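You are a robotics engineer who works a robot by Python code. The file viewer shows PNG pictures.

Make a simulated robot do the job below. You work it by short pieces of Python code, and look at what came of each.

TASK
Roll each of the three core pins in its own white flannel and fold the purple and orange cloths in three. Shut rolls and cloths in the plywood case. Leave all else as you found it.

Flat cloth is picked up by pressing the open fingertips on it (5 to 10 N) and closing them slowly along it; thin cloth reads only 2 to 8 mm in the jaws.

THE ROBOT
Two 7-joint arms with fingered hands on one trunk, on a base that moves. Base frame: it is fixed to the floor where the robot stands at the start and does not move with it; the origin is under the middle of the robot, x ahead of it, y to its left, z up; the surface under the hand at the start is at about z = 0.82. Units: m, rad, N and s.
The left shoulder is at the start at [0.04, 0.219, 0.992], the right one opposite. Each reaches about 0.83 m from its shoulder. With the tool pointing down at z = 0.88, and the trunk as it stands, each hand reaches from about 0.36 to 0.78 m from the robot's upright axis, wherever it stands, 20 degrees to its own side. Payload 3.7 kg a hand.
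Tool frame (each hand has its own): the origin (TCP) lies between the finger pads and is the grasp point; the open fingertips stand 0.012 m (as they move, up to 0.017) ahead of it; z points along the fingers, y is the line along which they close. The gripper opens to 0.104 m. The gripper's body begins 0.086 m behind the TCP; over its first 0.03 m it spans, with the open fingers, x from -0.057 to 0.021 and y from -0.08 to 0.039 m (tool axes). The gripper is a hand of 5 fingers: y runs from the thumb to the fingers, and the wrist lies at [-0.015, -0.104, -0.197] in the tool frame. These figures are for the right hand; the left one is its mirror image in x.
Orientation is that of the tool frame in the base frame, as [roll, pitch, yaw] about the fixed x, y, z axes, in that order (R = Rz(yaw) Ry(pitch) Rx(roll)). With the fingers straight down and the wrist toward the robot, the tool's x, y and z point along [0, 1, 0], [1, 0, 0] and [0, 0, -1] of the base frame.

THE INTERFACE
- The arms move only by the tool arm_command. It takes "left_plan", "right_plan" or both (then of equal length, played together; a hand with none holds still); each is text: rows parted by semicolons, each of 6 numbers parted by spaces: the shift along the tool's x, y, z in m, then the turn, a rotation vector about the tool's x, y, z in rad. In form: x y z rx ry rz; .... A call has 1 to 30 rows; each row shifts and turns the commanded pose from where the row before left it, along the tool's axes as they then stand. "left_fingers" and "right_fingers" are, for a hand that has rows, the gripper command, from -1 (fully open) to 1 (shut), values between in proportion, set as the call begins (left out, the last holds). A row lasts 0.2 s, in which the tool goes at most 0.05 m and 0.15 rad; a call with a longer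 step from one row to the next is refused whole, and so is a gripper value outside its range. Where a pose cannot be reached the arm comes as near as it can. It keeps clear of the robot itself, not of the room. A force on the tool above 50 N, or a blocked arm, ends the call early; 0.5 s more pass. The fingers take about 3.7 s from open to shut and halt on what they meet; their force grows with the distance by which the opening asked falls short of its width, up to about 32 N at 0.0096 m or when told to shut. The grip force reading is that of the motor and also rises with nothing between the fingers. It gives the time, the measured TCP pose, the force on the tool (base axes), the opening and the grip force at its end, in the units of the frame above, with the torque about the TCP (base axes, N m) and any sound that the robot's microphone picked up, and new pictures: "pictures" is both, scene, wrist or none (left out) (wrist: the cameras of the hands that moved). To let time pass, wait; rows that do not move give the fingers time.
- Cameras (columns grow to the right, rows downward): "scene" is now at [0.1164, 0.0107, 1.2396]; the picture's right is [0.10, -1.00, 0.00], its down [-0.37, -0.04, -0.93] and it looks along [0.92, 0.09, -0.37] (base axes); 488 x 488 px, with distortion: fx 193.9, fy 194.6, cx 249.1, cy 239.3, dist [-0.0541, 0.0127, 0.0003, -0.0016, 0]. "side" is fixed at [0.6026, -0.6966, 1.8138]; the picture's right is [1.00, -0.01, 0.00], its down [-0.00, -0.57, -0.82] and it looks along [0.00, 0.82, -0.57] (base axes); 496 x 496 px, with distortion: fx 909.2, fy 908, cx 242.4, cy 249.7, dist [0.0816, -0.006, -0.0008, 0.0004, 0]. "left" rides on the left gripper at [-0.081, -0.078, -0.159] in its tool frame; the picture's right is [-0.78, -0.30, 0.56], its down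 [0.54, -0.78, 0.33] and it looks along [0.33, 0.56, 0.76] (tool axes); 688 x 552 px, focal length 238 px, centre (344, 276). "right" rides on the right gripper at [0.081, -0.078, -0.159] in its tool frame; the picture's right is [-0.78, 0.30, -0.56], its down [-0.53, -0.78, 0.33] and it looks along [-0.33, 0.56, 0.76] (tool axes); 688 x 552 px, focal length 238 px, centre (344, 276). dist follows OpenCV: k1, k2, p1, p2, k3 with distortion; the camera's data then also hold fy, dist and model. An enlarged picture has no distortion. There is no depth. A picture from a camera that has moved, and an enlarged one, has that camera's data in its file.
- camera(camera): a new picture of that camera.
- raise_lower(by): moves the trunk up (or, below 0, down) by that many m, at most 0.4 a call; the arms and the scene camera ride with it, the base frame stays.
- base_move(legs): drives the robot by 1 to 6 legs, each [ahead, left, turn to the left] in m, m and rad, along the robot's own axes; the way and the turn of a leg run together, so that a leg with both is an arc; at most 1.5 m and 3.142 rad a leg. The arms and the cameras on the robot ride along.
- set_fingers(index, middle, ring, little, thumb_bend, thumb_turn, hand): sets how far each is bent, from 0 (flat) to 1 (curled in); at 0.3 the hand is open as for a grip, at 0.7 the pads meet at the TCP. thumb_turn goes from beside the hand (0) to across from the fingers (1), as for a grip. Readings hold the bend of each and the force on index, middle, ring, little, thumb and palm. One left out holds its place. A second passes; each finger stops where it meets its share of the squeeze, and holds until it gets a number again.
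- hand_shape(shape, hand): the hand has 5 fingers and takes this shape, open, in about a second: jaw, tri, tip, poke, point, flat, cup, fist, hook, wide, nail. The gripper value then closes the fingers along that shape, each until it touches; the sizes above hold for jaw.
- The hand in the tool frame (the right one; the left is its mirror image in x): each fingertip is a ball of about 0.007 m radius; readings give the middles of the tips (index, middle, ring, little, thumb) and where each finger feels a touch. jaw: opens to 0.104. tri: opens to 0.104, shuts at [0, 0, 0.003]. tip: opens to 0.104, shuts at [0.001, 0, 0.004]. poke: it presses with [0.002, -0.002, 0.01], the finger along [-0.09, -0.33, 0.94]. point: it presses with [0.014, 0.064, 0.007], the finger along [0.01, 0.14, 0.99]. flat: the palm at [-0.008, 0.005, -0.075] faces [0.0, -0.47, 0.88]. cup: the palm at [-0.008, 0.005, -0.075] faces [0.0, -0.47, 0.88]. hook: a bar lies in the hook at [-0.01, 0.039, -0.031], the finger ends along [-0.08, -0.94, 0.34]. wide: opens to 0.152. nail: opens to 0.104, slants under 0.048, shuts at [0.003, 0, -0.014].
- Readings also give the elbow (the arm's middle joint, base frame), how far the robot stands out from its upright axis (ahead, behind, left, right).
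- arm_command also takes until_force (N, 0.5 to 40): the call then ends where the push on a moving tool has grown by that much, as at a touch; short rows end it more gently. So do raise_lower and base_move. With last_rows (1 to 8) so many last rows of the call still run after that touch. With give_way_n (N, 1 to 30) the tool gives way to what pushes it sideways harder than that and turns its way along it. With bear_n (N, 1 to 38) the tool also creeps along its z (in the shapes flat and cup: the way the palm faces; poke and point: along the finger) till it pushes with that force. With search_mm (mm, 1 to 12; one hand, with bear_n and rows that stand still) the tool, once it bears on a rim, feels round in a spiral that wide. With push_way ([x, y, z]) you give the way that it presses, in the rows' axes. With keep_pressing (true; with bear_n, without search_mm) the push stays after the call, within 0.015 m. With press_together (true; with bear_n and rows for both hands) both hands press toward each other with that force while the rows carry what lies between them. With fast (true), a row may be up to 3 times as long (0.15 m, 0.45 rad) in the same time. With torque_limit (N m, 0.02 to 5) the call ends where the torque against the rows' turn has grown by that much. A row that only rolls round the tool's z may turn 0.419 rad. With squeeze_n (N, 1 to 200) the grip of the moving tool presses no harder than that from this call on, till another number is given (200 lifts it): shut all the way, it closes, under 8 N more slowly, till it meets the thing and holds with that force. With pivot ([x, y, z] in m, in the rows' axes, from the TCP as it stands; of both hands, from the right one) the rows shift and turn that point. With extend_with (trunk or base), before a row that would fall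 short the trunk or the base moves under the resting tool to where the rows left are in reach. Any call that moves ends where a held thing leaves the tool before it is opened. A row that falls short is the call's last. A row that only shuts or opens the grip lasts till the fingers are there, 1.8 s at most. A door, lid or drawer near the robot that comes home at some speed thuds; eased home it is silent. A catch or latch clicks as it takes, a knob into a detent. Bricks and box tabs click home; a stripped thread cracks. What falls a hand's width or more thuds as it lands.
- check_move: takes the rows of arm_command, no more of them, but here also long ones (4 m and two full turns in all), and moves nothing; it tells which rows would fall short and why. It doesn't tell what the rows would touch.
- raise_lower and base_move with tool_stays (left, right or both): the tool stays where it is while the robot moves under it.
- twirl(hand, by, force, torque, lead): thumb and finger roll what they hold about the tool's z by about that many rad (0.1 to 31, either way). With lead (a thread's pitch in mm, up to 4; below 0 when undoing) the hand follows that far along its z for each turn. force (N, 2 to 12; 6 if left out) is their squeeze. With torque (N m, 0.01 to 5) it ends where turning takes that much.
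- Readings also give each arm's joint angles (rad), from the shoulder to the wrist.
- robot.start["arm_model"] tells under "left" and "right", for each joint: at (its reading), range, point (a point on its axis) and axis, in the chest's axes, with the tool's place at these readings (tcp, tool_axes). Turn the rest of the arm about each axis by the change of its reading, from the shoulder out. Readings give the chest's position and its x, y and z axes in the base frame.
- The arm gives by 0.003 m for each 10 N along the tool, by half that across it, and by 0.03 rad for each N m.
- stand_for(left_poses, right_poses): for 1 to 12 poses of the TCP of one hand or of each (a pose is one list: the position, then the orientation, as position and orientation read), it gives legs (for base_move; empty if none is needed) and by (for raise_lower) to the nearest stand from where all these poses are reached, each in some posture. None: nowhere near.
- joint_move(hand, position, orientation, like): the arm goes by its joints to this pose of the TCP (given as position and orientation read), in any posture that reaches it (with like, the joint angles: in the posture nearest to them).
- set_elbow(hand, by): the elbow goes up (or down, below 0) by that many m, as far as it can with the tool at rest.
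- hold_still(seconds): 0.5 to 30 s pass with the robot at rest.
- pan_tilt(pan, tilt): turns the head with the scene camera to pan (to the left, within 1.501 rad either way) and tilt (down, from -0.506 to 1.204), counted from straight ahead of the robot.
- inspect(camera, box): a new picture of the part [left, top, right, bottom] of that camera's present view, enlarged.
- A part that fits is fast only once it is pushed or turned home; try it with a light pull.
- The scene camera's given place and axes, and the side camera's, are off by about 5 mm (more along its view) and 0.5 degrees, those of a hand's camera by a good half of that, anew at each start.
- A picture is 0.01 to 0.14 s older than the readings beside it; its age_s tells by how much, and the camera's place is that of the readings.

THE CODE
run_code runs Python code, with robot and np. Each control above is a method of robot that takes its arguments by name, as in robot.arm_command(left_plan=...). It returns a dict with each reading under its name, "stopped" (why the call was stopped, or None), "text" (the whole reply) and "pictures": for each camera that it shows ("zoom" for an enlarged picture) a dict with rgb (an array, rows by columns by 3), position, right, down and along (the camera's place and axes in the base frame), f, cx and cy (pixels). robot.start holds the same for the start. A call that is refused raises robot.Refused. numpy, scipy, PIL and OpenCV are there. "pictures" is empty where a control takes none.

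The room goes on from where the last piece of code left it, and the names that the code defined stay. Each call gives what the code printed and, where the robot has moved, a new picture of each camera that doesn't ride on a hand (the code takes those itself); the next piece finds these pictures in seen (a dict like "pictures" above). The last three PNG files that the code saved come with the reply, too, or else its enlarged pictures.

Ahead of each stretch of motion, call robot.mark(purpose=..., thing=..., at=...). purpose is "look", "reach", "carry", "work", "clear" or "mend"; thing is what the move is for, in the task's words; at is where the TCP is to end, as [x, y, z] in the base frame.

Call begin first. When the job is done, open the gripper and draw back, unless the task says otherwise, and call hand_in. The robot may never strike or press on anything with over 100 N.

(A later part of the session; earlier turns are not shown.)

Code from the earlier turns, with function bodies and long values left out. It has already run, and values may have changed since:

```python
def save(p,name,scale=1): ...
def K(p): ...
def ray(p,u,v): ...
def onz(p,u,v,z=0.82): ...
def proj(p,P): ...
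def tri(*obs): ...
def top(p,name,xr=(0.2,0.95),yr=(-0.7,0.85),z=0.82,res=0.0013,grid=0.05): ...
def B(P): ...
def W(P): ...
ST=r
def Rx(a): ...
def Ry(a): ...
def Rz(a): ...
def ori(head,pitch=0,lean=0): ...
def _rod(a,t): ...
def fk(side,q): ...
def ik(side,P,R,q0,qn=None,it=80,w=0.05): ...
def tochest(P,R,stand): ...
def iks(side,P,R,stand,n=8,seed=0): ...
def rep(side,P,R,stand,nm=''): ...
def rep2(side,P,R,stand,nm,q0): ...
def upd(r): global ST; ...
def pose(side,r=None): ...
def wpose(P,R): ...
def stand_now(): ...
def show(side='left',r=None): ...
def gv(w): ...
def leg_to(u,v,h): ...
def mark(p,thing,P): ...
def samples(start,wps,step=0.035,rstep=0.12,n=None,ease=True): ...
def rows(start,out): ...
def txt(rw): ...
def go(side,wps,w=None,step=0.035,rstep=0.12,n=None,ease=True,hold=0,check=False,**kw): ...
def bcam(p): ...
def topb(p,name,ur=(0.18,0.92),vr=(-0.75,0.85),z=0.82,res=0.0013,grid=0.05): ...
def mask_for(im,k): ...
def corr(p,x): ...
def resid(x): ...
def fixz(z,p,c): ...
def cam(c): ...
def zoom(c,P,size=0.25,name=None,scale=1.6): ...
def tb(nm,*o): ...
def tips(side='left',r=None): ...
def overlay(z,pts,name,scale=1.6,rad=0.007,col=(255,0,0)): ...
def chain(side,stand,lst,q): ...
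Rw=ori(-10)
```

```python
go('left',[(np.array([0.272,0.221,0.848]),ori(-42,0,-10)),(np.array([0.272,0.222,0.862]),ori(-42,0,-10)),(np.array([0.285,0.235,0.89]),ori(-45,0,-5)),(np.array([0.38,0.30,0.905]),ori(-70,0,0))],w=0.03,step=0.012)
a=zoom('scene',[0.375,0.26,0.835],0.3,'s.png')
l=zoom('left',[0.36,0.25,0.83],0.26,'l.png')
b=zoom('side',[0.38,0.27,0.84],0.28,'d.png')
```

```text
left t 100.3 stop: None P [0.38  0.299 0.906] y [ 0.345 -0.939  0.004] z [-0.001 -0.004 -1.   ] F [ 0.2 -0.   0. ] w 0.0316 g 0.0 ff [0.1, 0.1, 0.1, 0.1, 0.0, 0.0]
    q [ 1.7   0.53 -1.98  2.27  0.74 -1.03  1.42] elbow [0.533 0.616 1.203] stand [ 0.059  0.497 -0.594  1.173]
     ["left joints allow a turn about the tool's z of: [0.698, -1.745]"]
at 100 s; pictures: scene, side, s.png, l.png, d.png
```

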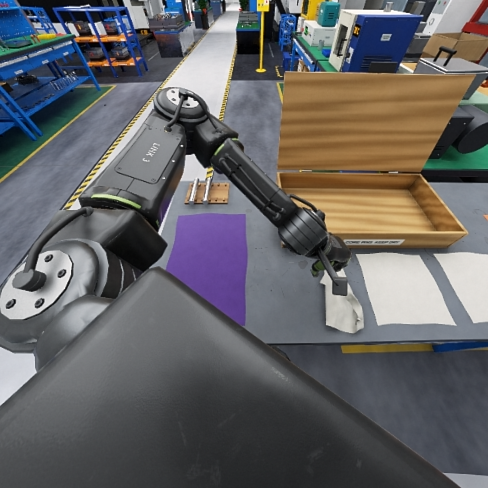

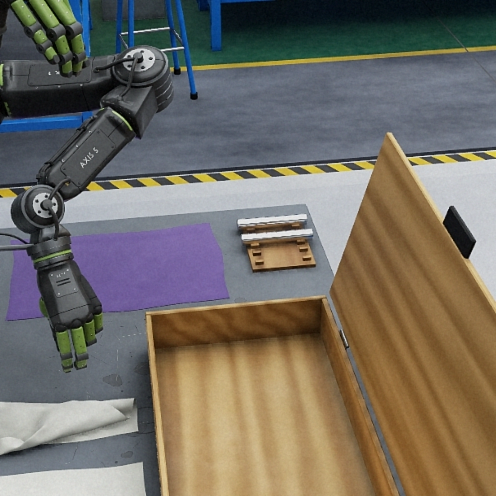

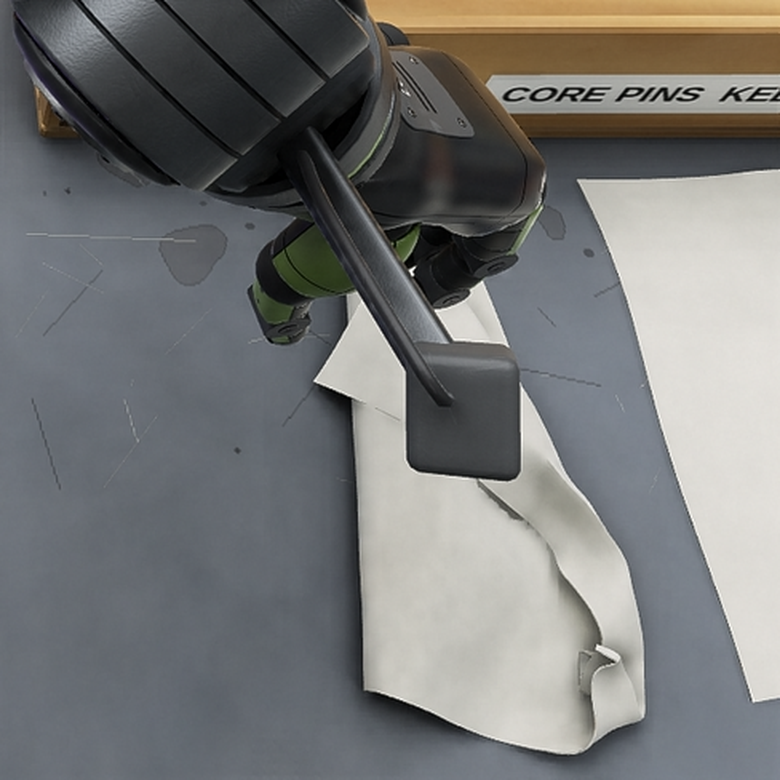

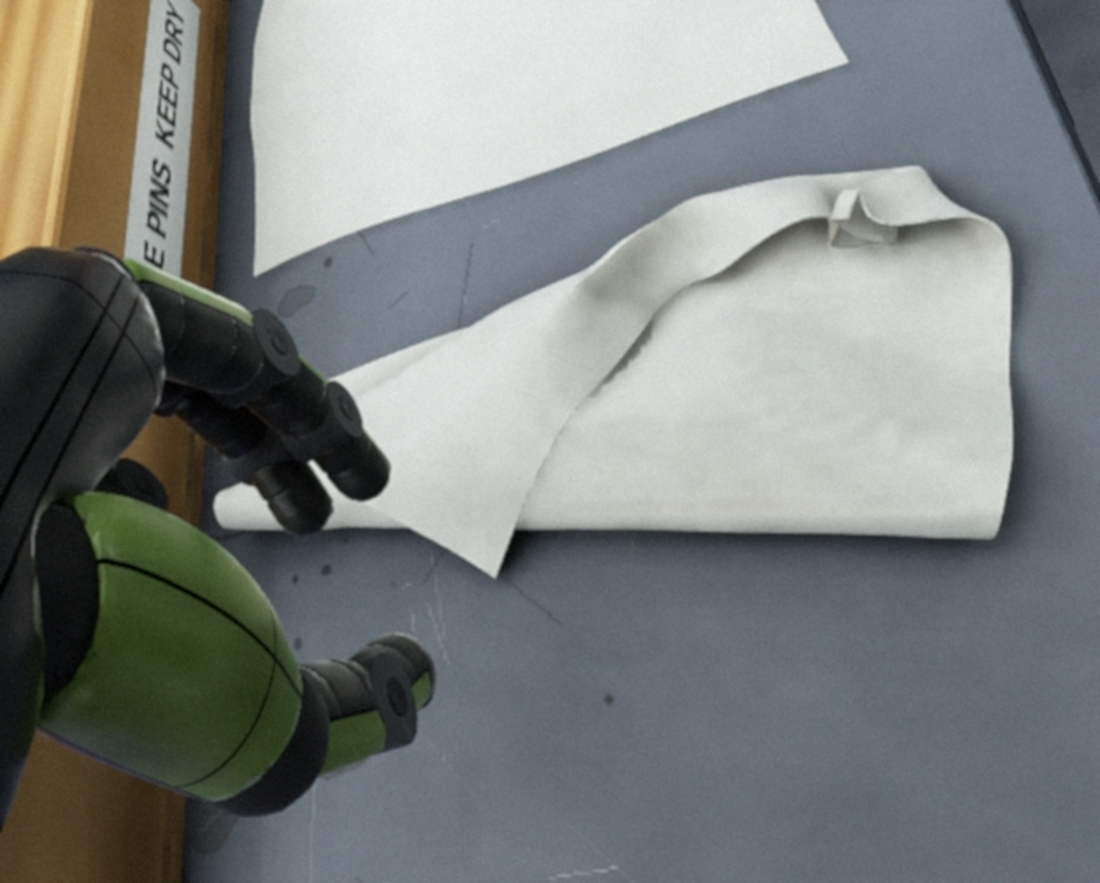

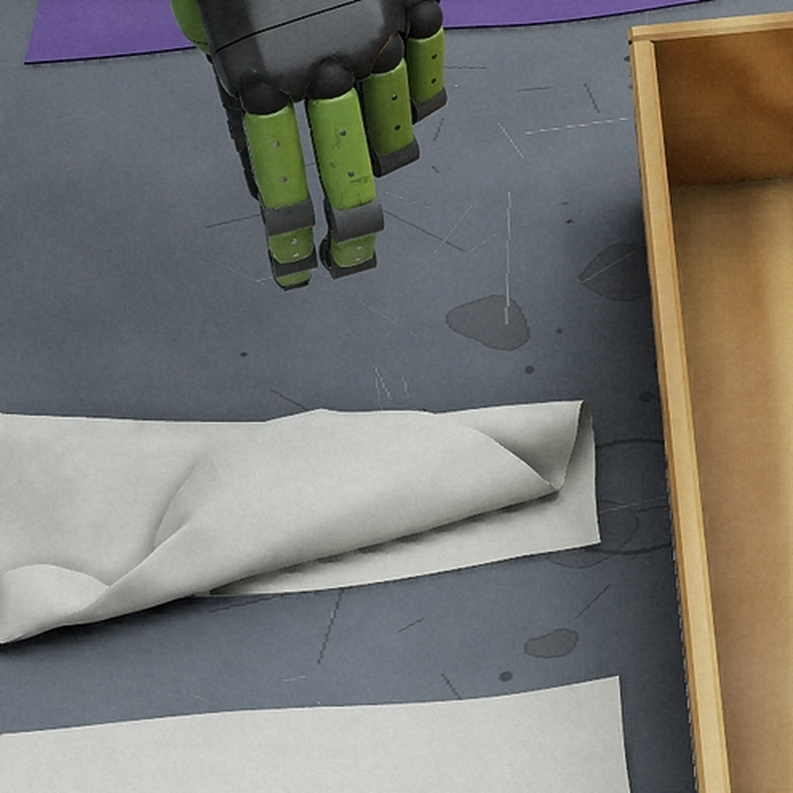

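```python
def tz(nm,*o,s=1.6): 
    X,e=tri(*[(p,u/s,v/s) for p,u,v in o]);print(nm,B(X).round(4),e);return B(X)
tz('wing tip',(a,314,382),(l,497,577),(b,321,409))
tz('knot',(a,600,650),(l,850,195))
tz('near rear',(a,365,690),(l,997,538))
tz('far rear',(l,218,515),(b,583,402))
tz('far fold',(b,555,490),(l,230,490))
for uv in [(700,531),(520,530),(330,530)]: print(B(onz(l,uv[0]/1.6,uv[1]/1.6,0.834)))
for uv in [(359,520),(352,410),(347,310)]: print(B(onz(a,uv[0]/1.6,uv[1]/1.6,0.834)))
topb(b,'d.png',ur=(0.24,0.51),vr=(0.13,0.36),z=0.835,res=0.0003,grid=0.02)
topb(l,'l.png',ur=(0.24,0.51),vr=(0.13,0.36),z=0.835,res=0.0003,grid=0.02)
```

```text
wing tip [0.384 0.283 0.822] [0.0019, 0.0015, 0.0007]
knot [0.272 0.212 0.851] [0.0012, 0.0012]
near rear [0.263 0.292 0.831] [0.0011, 0.0011]
far rear [0.478 0.255 0.841] [0.0008, 0.0008]
far fold [0.474 0.237 0.827] [0.0111, 0.0111]
[0.323 0.283 0.834]
[0.371 0.275 0.834]
[0.436 0.265 0.834]
[0.322 0.281 0.834]
[0.366 0.274 0.834]
[0.41  0.266 0.834]
at 100 s; pictures: d.png, l.png
```

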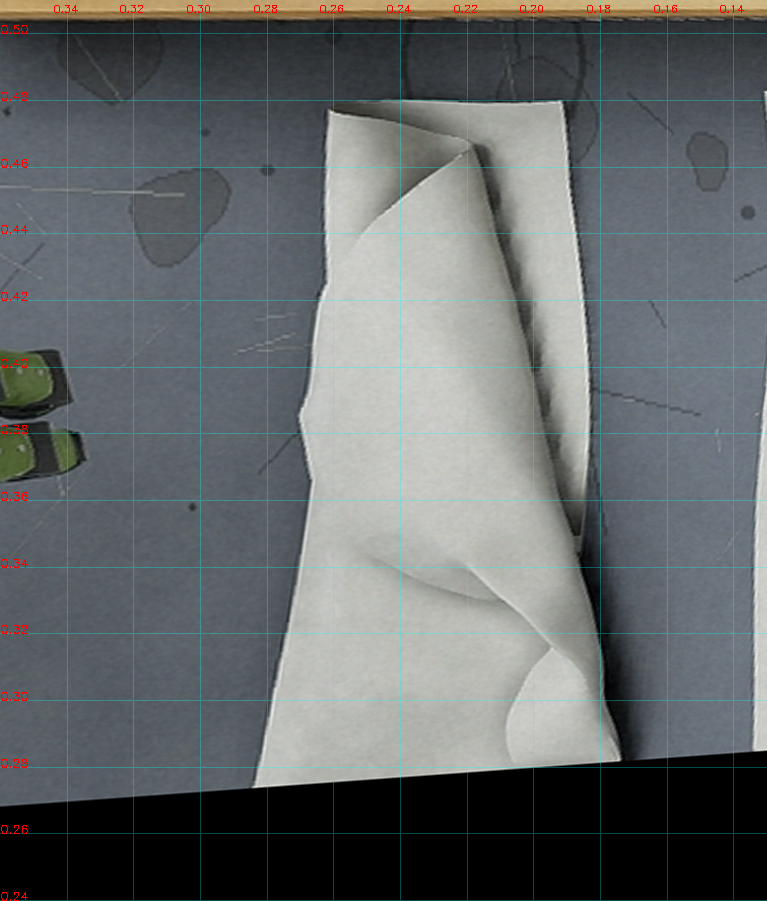

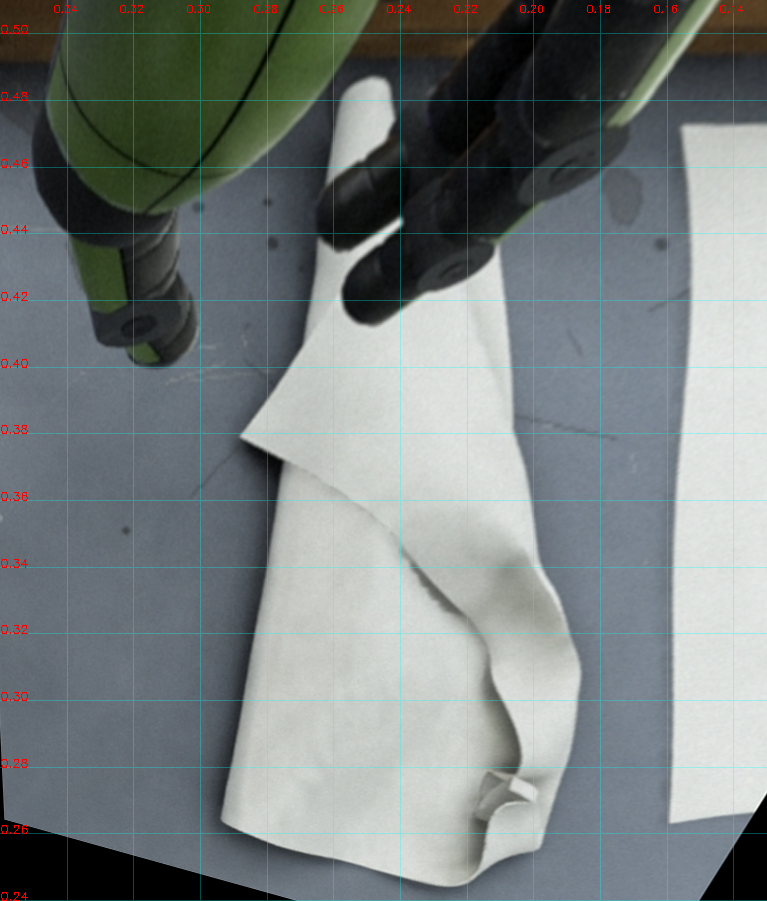

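```python
tz('wing tip',(a,314,382),(l,497,577))
r=zoom('right',[0.375,0.26,0.835],0.3,'r.png',1.3)
print(ori(-10,0,25)[:,2],ori(-10,0,-25)[:,2])
wp=[(np.array([0.382,0.29,0.87]),ori(-15,0,-25)),(np.array([0.382,0.281,0.838]),ori(-15,0,-25)),(np.array([0.40,0.24,0.90]),ori(-15,0,10)),(np.array([0.42,0.18,0.87]),ori(-15,0,40))]
print(go('left',wp,check=True))
```

```text
wing tip [0.373 0.291 0.846] [0.0005, 0.0005]
[ 0.073  0.416 -0.906] [-0.073 -0.416 -0.906]
left hand would fall short: row 21 (row 21: joint 2 at its end (1 is at the shoulder); short by 0.005 m and 0.035 rad; no clear posture reaches the last pose from here; it does with the base 0.0 m ahead and -0.1 to the left; it does with the tool turned by [-0.017, -0.192, -0.175] rad about the base axes; with extend_with the robot looks for a place from which the rows are in reach)
left fingertips at the last pose, as now bent (base frame): [[0.411, 0.232, 0.861], [0.413, 0.246, 0.872], [0.381, 0.224, 0.928], [0.381, 0.228, 0.941], [0.366, 0.244, 0.867]]
at 100 s; pictures: scene, side, r.png
```

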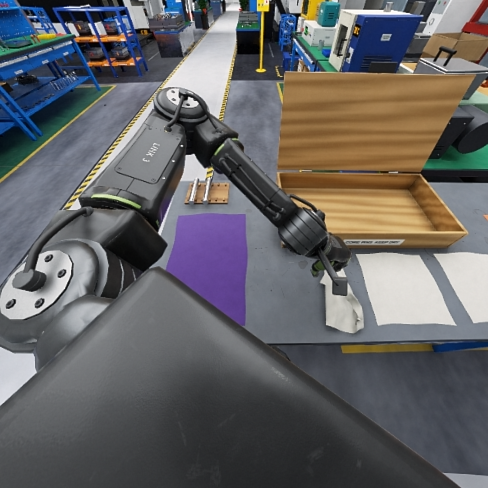

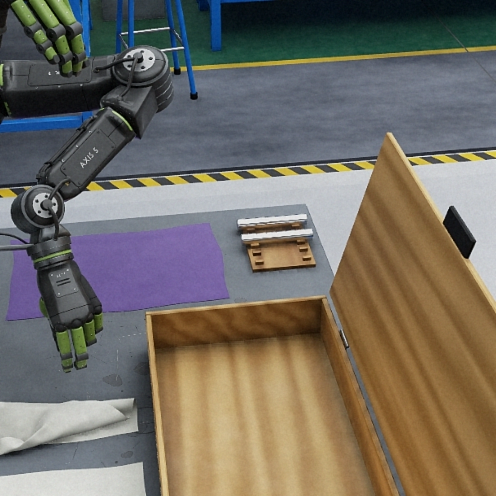

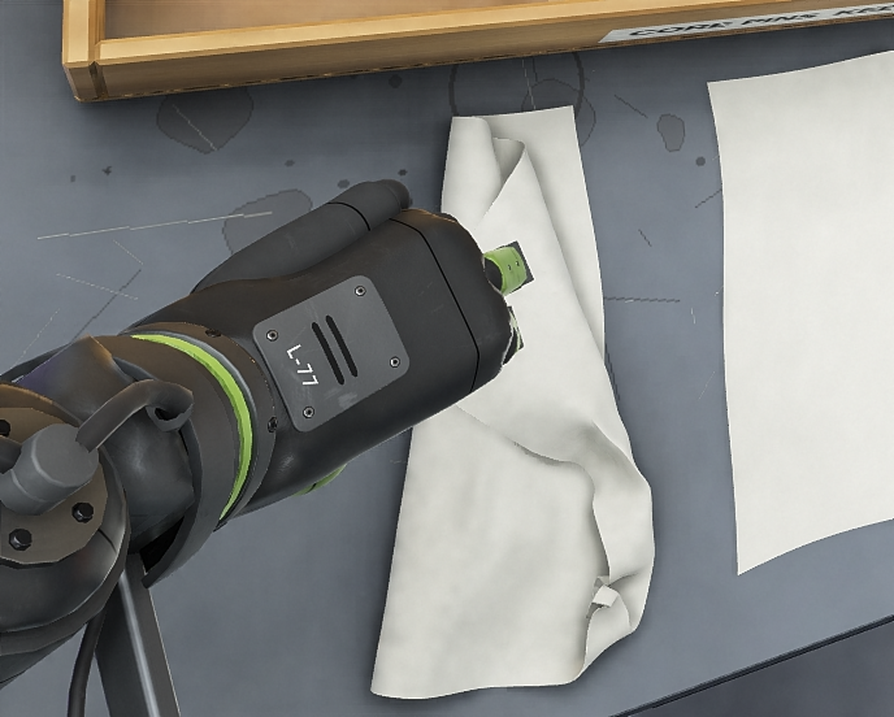

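```python
Rq=ori(-90,-38)
wp=[(np.array([0.377,0.312,0.875]),ori(-88,-30)),(np.array([0.376,0.300,0.855]),Rq),(np.array([0.376,0.282,0.8525]),Rq)]
wp2=[(np.array([0.385,0.27,0.888]),ori(-90,-20)),(np.array([0.405,0.22,0.922]),ori(-90,10)),(np.array([0.424,0.17,0.905]),ori(-90,30)),(np.array([0.43,0.145,0.868]),ori(-90,40))]
t=go('left',wp+wp2,check=True,step=0.05,rstep=0.14);print(t)
mark('mend','left white flannel',[0.376,0.282,0.853])
go('left',wp,w=0.026,step=0.012,rstep=0.07)
a=zoom('scene',[0.375,0.28,0.845],0.2);overlay(a,tips(),'s.png')
l=zoom('left',[0.37,0.28,0.845],0.14,'l.png');print(tips())
```

```text
every row is in reach
left fingertips at the last pose, as now bent (base frame): [[0.398, 0.191, 0.85], [0.416, 0.193, 0.85], [0.434, 0.18, 0.914], [0.446, 0.178, 0.92], [0.402, 0.226, 0.881]]
left t 103.6 stop: None P [0.376 0.283 0.852] y [-0.001 -0.795  0.607] z [-0.003 -0.607 -0.795] F [-0.4  0.8  1.1] w 0.0252 g 0.0 ff [0.0, 0.1, 0.1, 0.0, 0.1, 0.0]
    q [ 0.97  0.86 -1.76  2.14 -0.7  -0.43  1.69] elbow [0.495 0.741 1.044] stand [ 0.059  0.497 -0.594  1.171]
     ["left joints allow a turn about the tool's z of: [4.887, -2.269]"]
[[0.367 0.264 0.861]
 [0.384 0.265 0.861]
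 [0.401 0.321 0.892]
 [0.413 0.326 0.896]
 [0.376 0.298 0.837]]
at 104 s; pictures: scene, side, s.png, l.png
```

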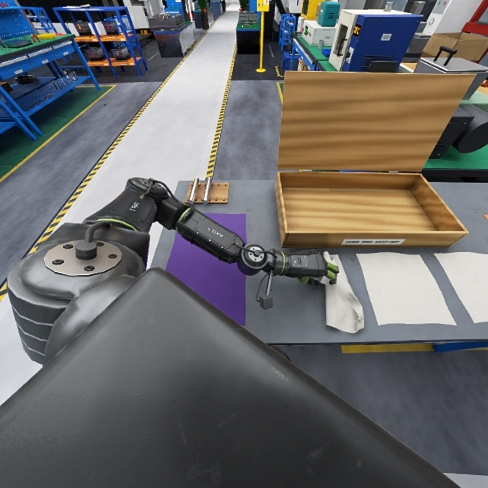

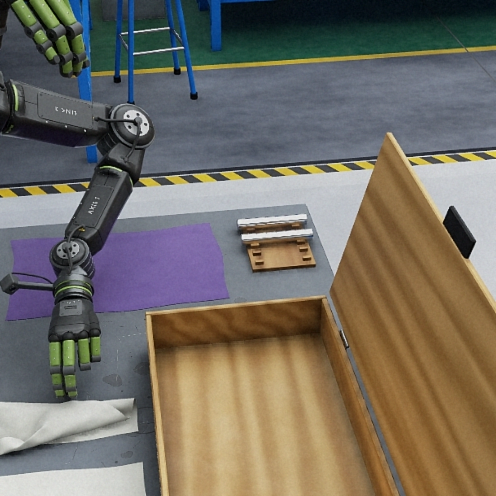

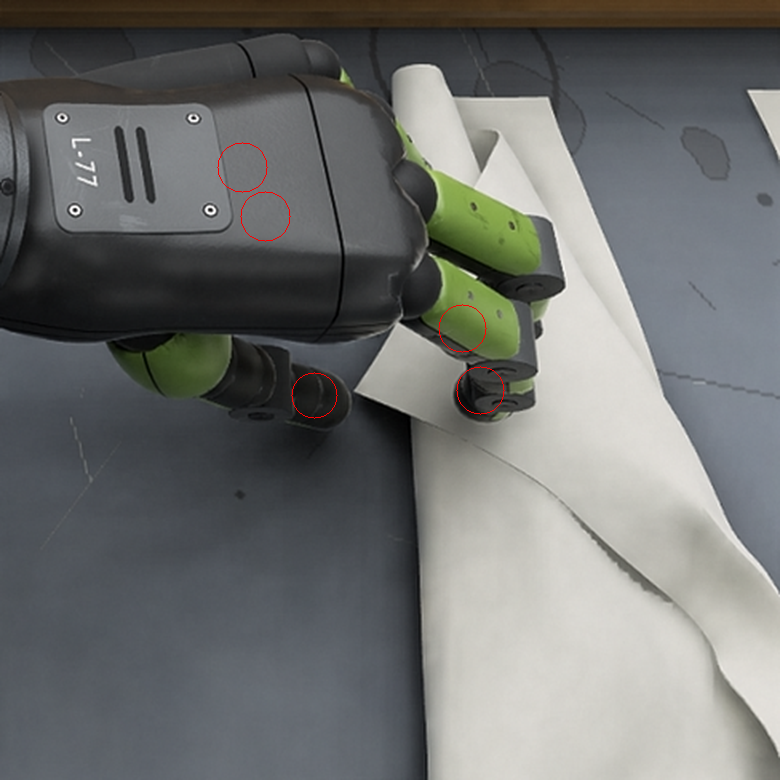

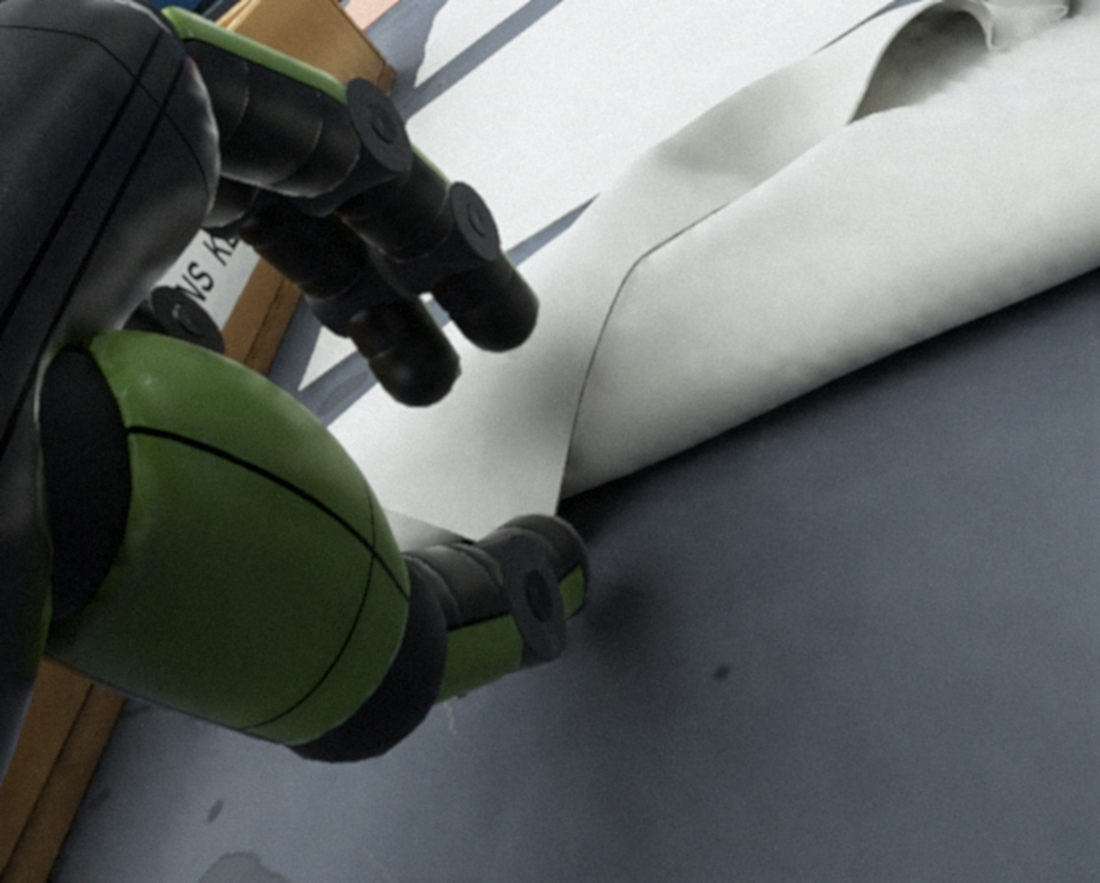

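```python
tz('wing tip',(a,355,391),(l,549,566))
tz('thumb',(a,325,402),(l,545,560))
tz('edge/rear',(a,411,417),(l,567,470))
b=zoom('side',[0.38,0.28,0.845],0.14,'d.png')
```

```text
wing tip [0.381 0.284 0.829] [0.0011, 0.0011]
thumb [0.374 0.297 0.839] [0.0012, 0.0012]
edge/rear [0.372 0.274 0.836] [0.0019, 0.0019]
at 104 s; pictures: d.png
```

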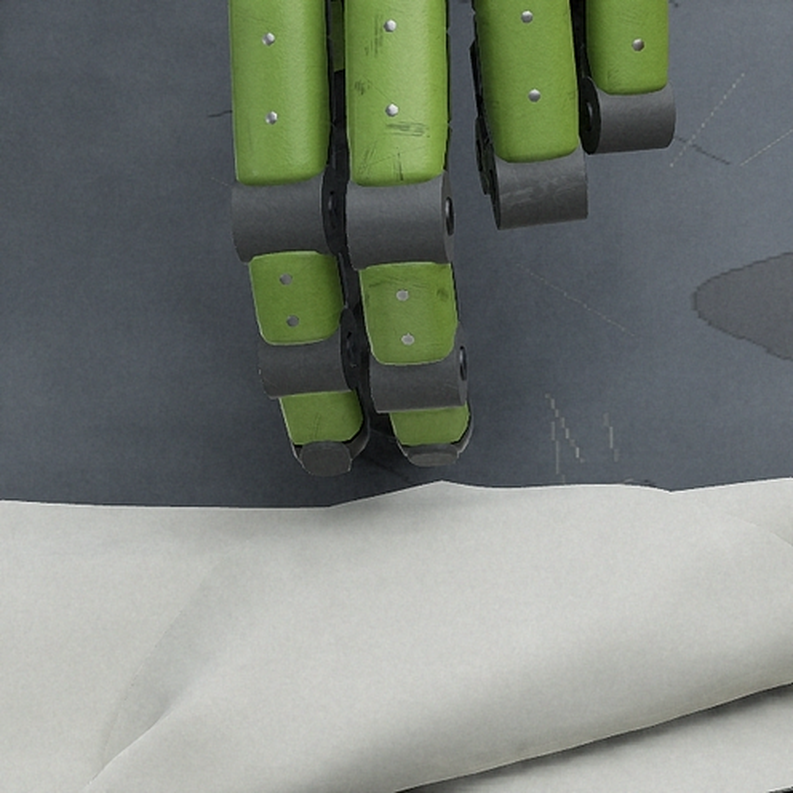

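```python
th=np.array(ST['left_fingertips'][4])
def by_thumb(Pt,R): return (np.array(Pt)-R@th,R)
Rq=ori(-90,-42)
go('left',[by_thumb([0.384,0.292,0.848],Rq),by_thumb([0.385,0.277,0.845],Rq),by_thumb([0.385,0.276,0.828],Rq)],step=0.005,until_force=2.5)
print(tips())
a=zoom('scene',[0.375,0.28,0.84],0.2,'s.png')
l=zoom('left',[0.37,0.28,0.835],0.14,'l.png')
```

```text
left t 106.6 stop: stopped in row 12 (left hand): the force on the tool changed by as much as was asked; the commanded pose now lies on the row's line, as far along as the tool got P [0.385 0.262 0.849] y [ 0.002 -0.742  0.67 ] z [ 0.002 -0.67  -0.742] F [-0.4  0.7  2.3] w 0.0274 g 0.2 ff [0.1, 0.0, 0.0, 0.1, 0.2, 0.0]
    q [ 0.84  0.82 -1.62  2.04 -0.9  -0.36  1.82] elbow [0.483 0.738 1.017] stand [ 0.059  0.497 -0.594  1.171]
     ["left joints allow a turn about the tool's z of: [4.712, -2.443]", "stopped in row 12 (left hand): the force on the tool changed by as much as was asked; the commanded pose now lies on the row's line, as far along as the tool got"]
[[0.376 0.244 0.86 ]
 [0.394 0.244 0.86 ]
 [0.41  0.303 0.886]
 [0.422 0.309 0.89 ]
 [0.384 0.276 0.834]]
at 107 s; pictures: scene, side, s.png, l.png
```

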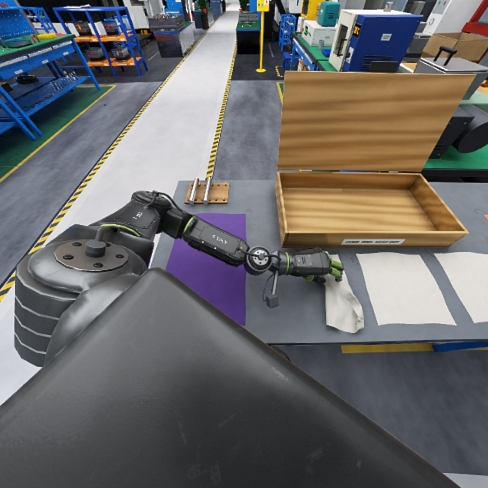

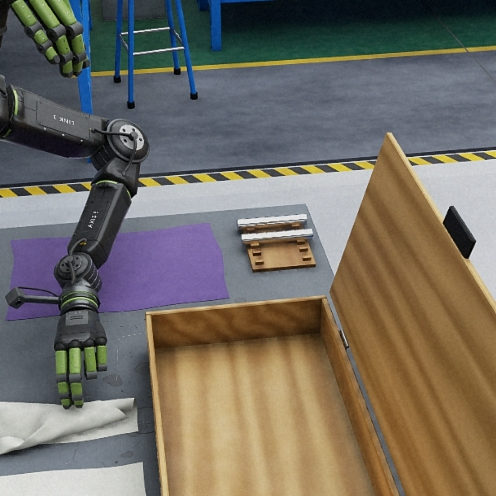

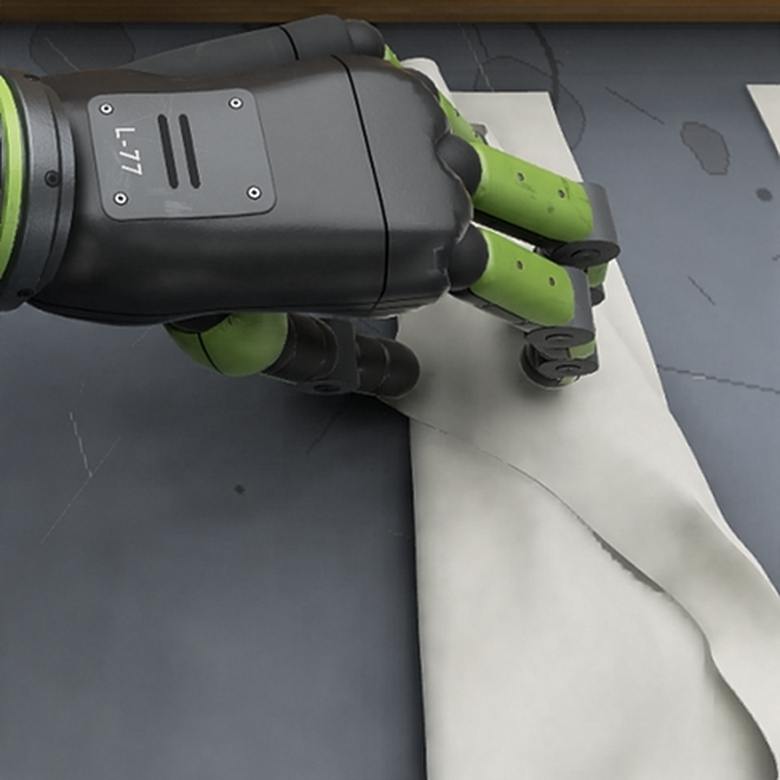

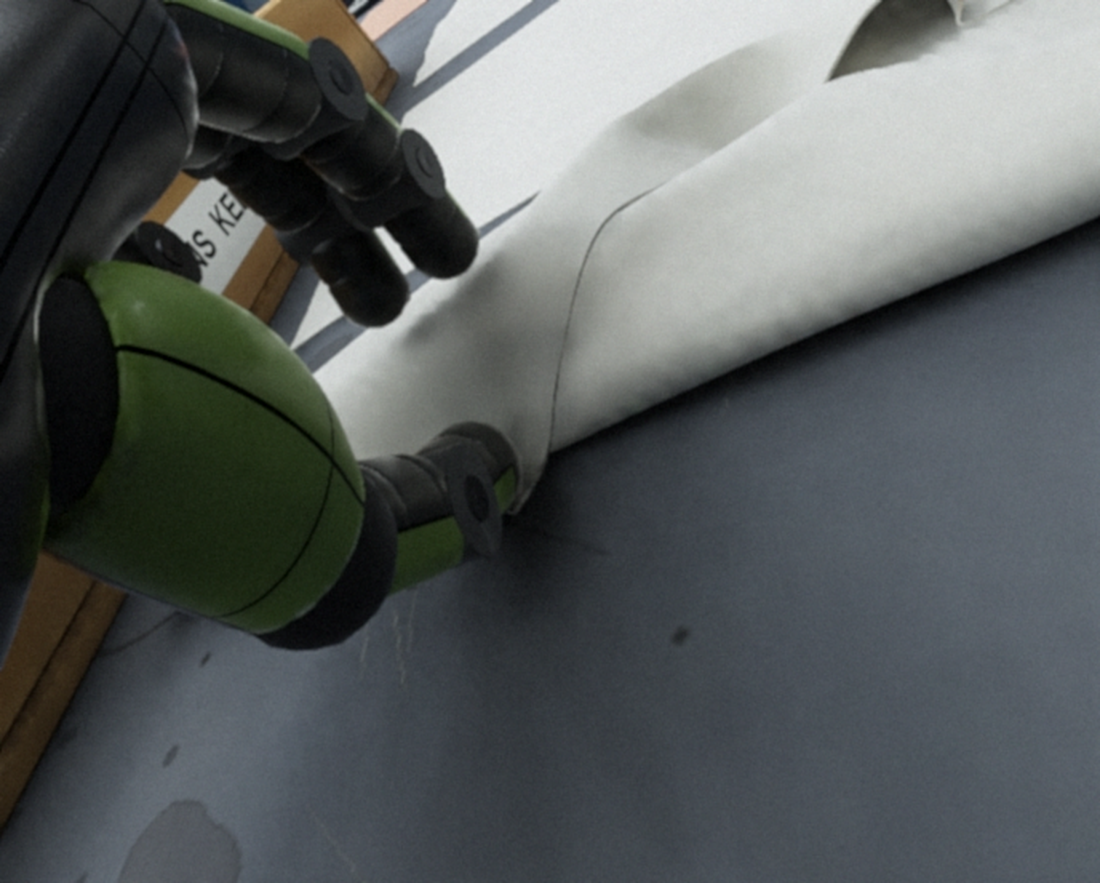

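```python
P,R=pose('left')
down=lambda R:[float(x) for x in R.T@np.array([0,0,-1.])]
try:
    go('left',[(P+[0,0.036,0],R)],step=0.005,bear_n=3,push_way=down(R))
except robot.Refused as e: print(e)
print(tips())
a=zoom('scene',[0.375,0.28,0.84],0.24,'s.png')
l=zoom('left',[0.37,0.29,0.835],0.16,'l.png')
b=zoom('side',[0.38,0.27,0.84],0.28,'d.png')
```

```text
left t 108.8 stop: None P [0.385 0.297 0.85 ] y [ 0.001 -0.739  0.673] z [ 0.005 -0.673 -0.739] F [-0.1 -0.3  3.9] w 0.0256 g 0.0 ff [0.1, 0.0, 0.0, 0.1, 1.5, 0.0]
    q [ 0.74  0.93 -1.55  2.11 -1.02 -0.32  1.88] elbow [0.469 0.776 1.02 ] stand [ 0.059  0.497 -0.594  1.171]
     ["left joints allow a turn about the tool's z of: [4.712, -2.443]"]
[[0.376 0.28  0.86 ]
 [0.394 0.28  0.86 ]
 [0.41  0.339 0.886]
 [0.421 0.345 0.89 ]
 [0.385 0.31  0.834]]
at 109 s; pictures: scene, side, s.png, l.png, d.png
```

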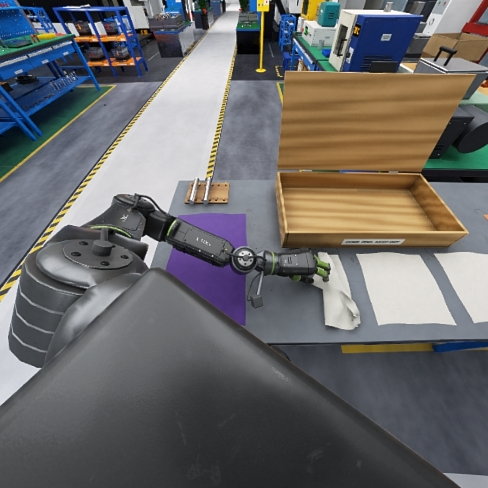

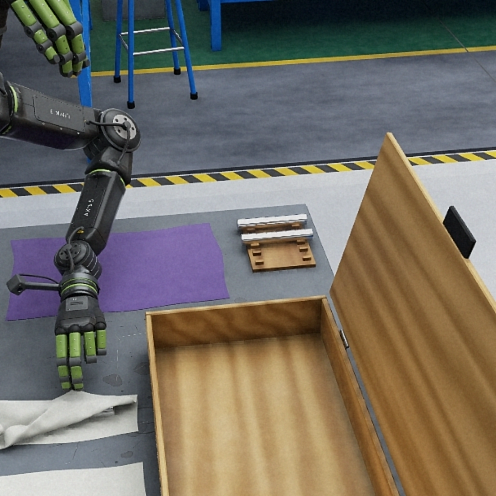

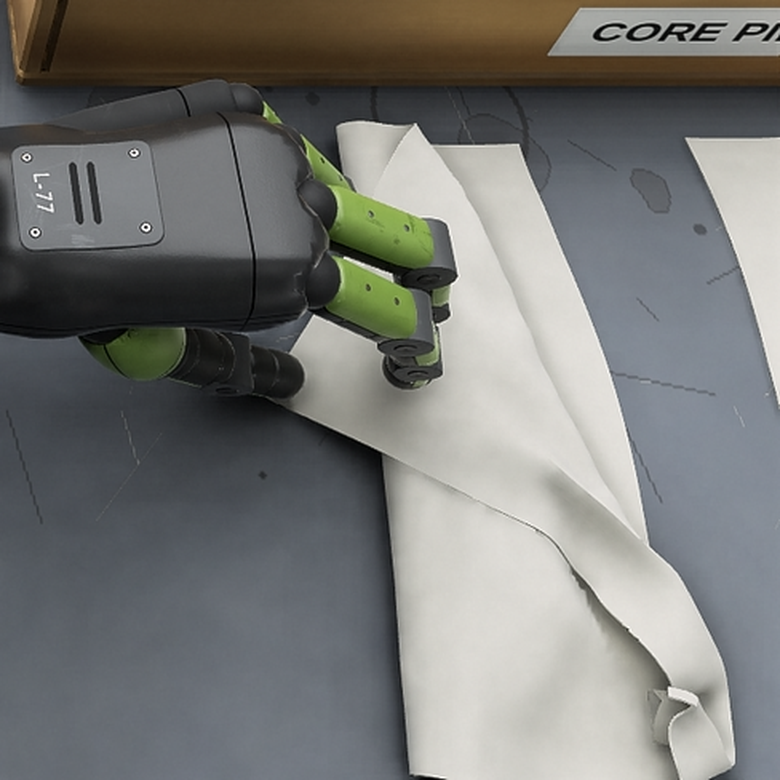

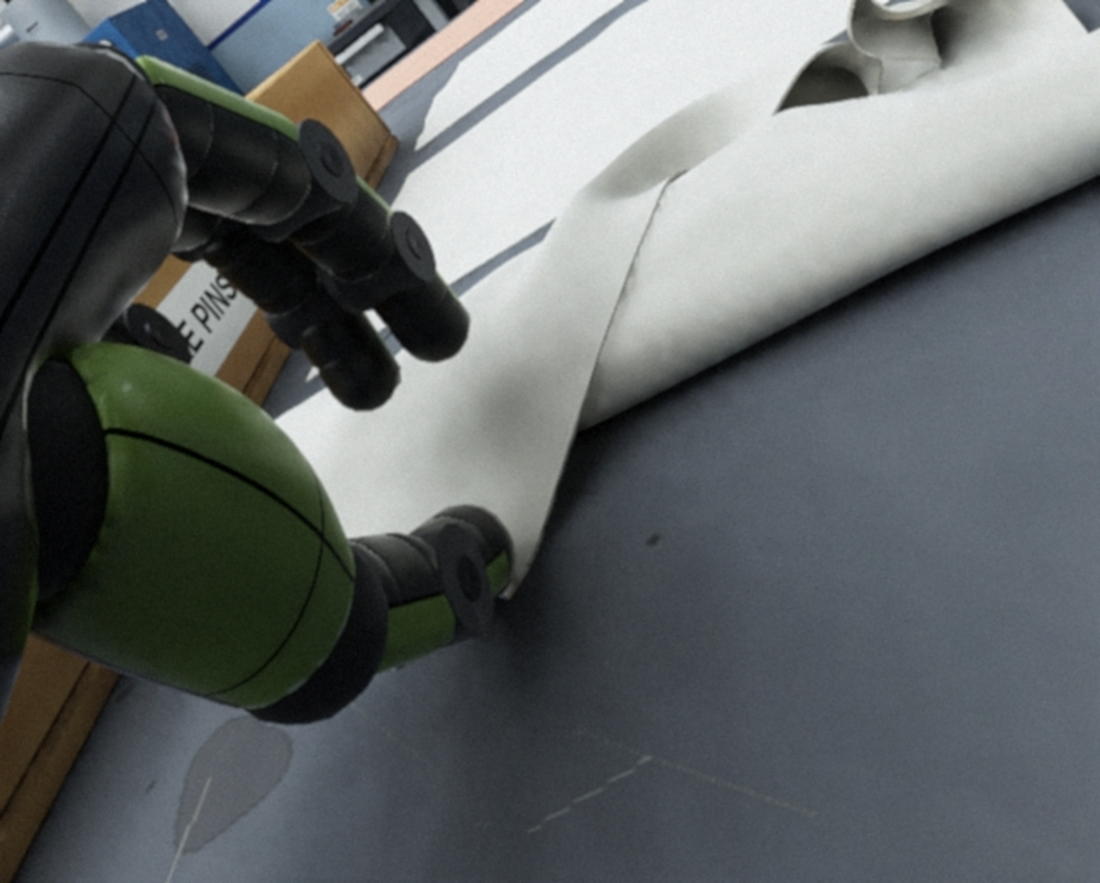

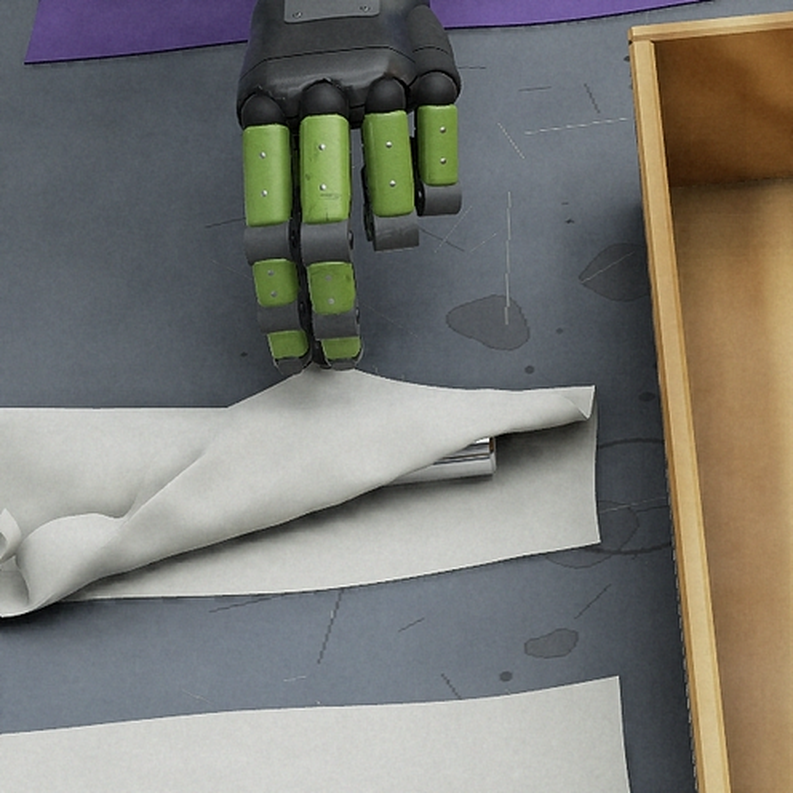

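```python
HP={'tri':np.array([[-0.009,0.02,0.004,.009],[0.009,0.02,0.004,.009],[0,-0.02,0.003,.009],[-0.012,0.038,-0.025,.011],[0.012,0.045,-0.03,.011],[0.028,0.025,-0.03,.011],[0.046,0.018,-0.04,.011],[0.028,0,-0.033,.011],[0.046,0,-0.042,.011],[0.046,0.025,-0.075,.012],[0.012,0.03,-0.075,.012],[0.045,-0.03,-0.11,.014],[-0.01,-0.03,-0.11,.014],[0,-0.052,-0.06,.017],[0.015,-0.068,-0.15,.04],[0.015,-0.104,-0.197,.045],[-0.081,-0.078,-0.159,.025]])}
CASE=dict(u0=0.505,u1=0.800,v0=-0.191,v1=0.383,z1=0.906)
def clear_case(P,R,side='left',pts=None):
    h=(HP['tri'] if pts is None else pts).copy()
    if side=='right': h[:,0]*=-1
    X=P+h[:,:3]@R.T
    d=np.maximum(np.maximum([CASE['u0'],CASE['v0'],0.8]-X,X-[CASE['u1'],CASE['v1'],CASE['z1']]),0)
    return round(float((np.linalg.norm(d,axis=1)-h[:,3]).min()),4),round(float((X[:,2]-h[:,3]).min()),4)
th=np.array(ST['left_fingertips'][4]);z=tips()[4][2]
wp=[by_thumb([0.402,0.348,z],ori(-90,-42,2)),by_thumb([0.432,0.39,z],ori(-90,-42,5)),by_thumb([0.455,0.417,z],ori(-90,-42,8))]
for p,r in samples(pose('left'),wp,step=0.02): print(p,clear_case(p,r))
print(go('left',wp,check=True))
```

```text
[0.388 0.306 0.85 ] (0.0602, 0.8252)
[0.394 0.32  0.85 ] (0.0547, 0.8252)
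[0.402 0.338 0.85 ] (0.0469, 0.8252)
[0.413 0.354 0.85 ] (0.037, 0.8252)
[0.425 0.37  0.85 ] (0.0268, 0.8252)
[0.437 0.386 0.85 ] (0.0202, 0.8252)
[0.447 0.398 0.85 ] (0.0222, 0.8252)
[0.452 0.404 0.85 ] (0.026, 0.8252)
every row is in reach
left fingertips at the last pose, as now bent (base frame): [[0.382, 0.447, 0.858], [0.399, 0.449, 0.86], [0.403, 0.51, 0.888], [0.412, 0.517, 0.894], [0.39, 0.479, 0.833]]
at 109 s; pictures: scene, side
```

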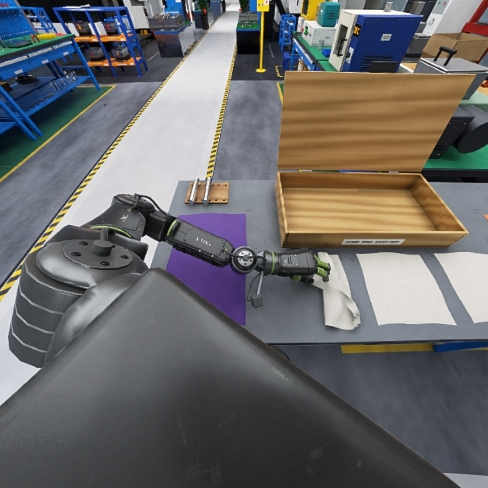

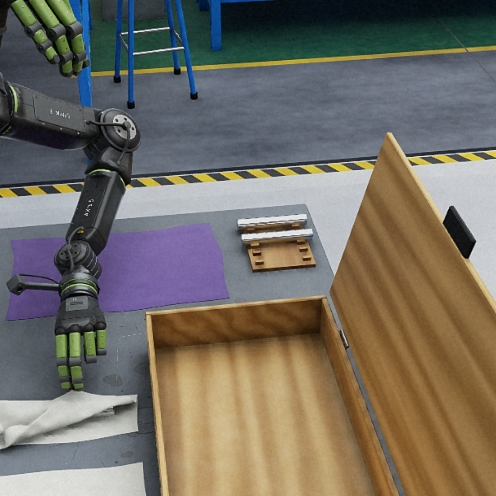

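```python
wp=[by_thumb([0.402,0.348,z],ori(-90,-42,2)),by_thumb([0.435,0.39,z],ori(-90,-42,5)),by_thumb([0.467,0.414,z],ori(-90,-42,8))]
mark('mend','left white flannel',wp[-1][0])
P,R=pose('left')
go('left',wp,step=0.009,bear_n=3,push_way=down(R))
a=zoom('scene',[0.375,0.31,0.83],0.34,'s.png')
l=zoom('left',[0.37,0.31,0.83],0.3,'l.png')
b=zoom('side',[0.38,0.31,0.84],0.3,'d.png')
```

```text
left t 112.7 stop: None P [0.465 0.402 0.852] y [-0.091 -0.74   0.666] z [ 0.103 -0.672 -0.733] F [-0.4  0.8  1. ] w 0.026 g 0.0 ff [0.0, 0.0, 0.0, 0.1, 0.0, 0.0]
    q [ 0.75  1.27 -1.56  2.06 -2.16 -0.35  2.96] elbow [0.448 0.857 1.09 ] stand [ 0.059  0.497 -0.594  1.171]
     ["left joints allow a turn about the tool's z of: [0.0, -2.967]"]
at 113 s; pictures: scene, side, s.png, l.png, d.png
```

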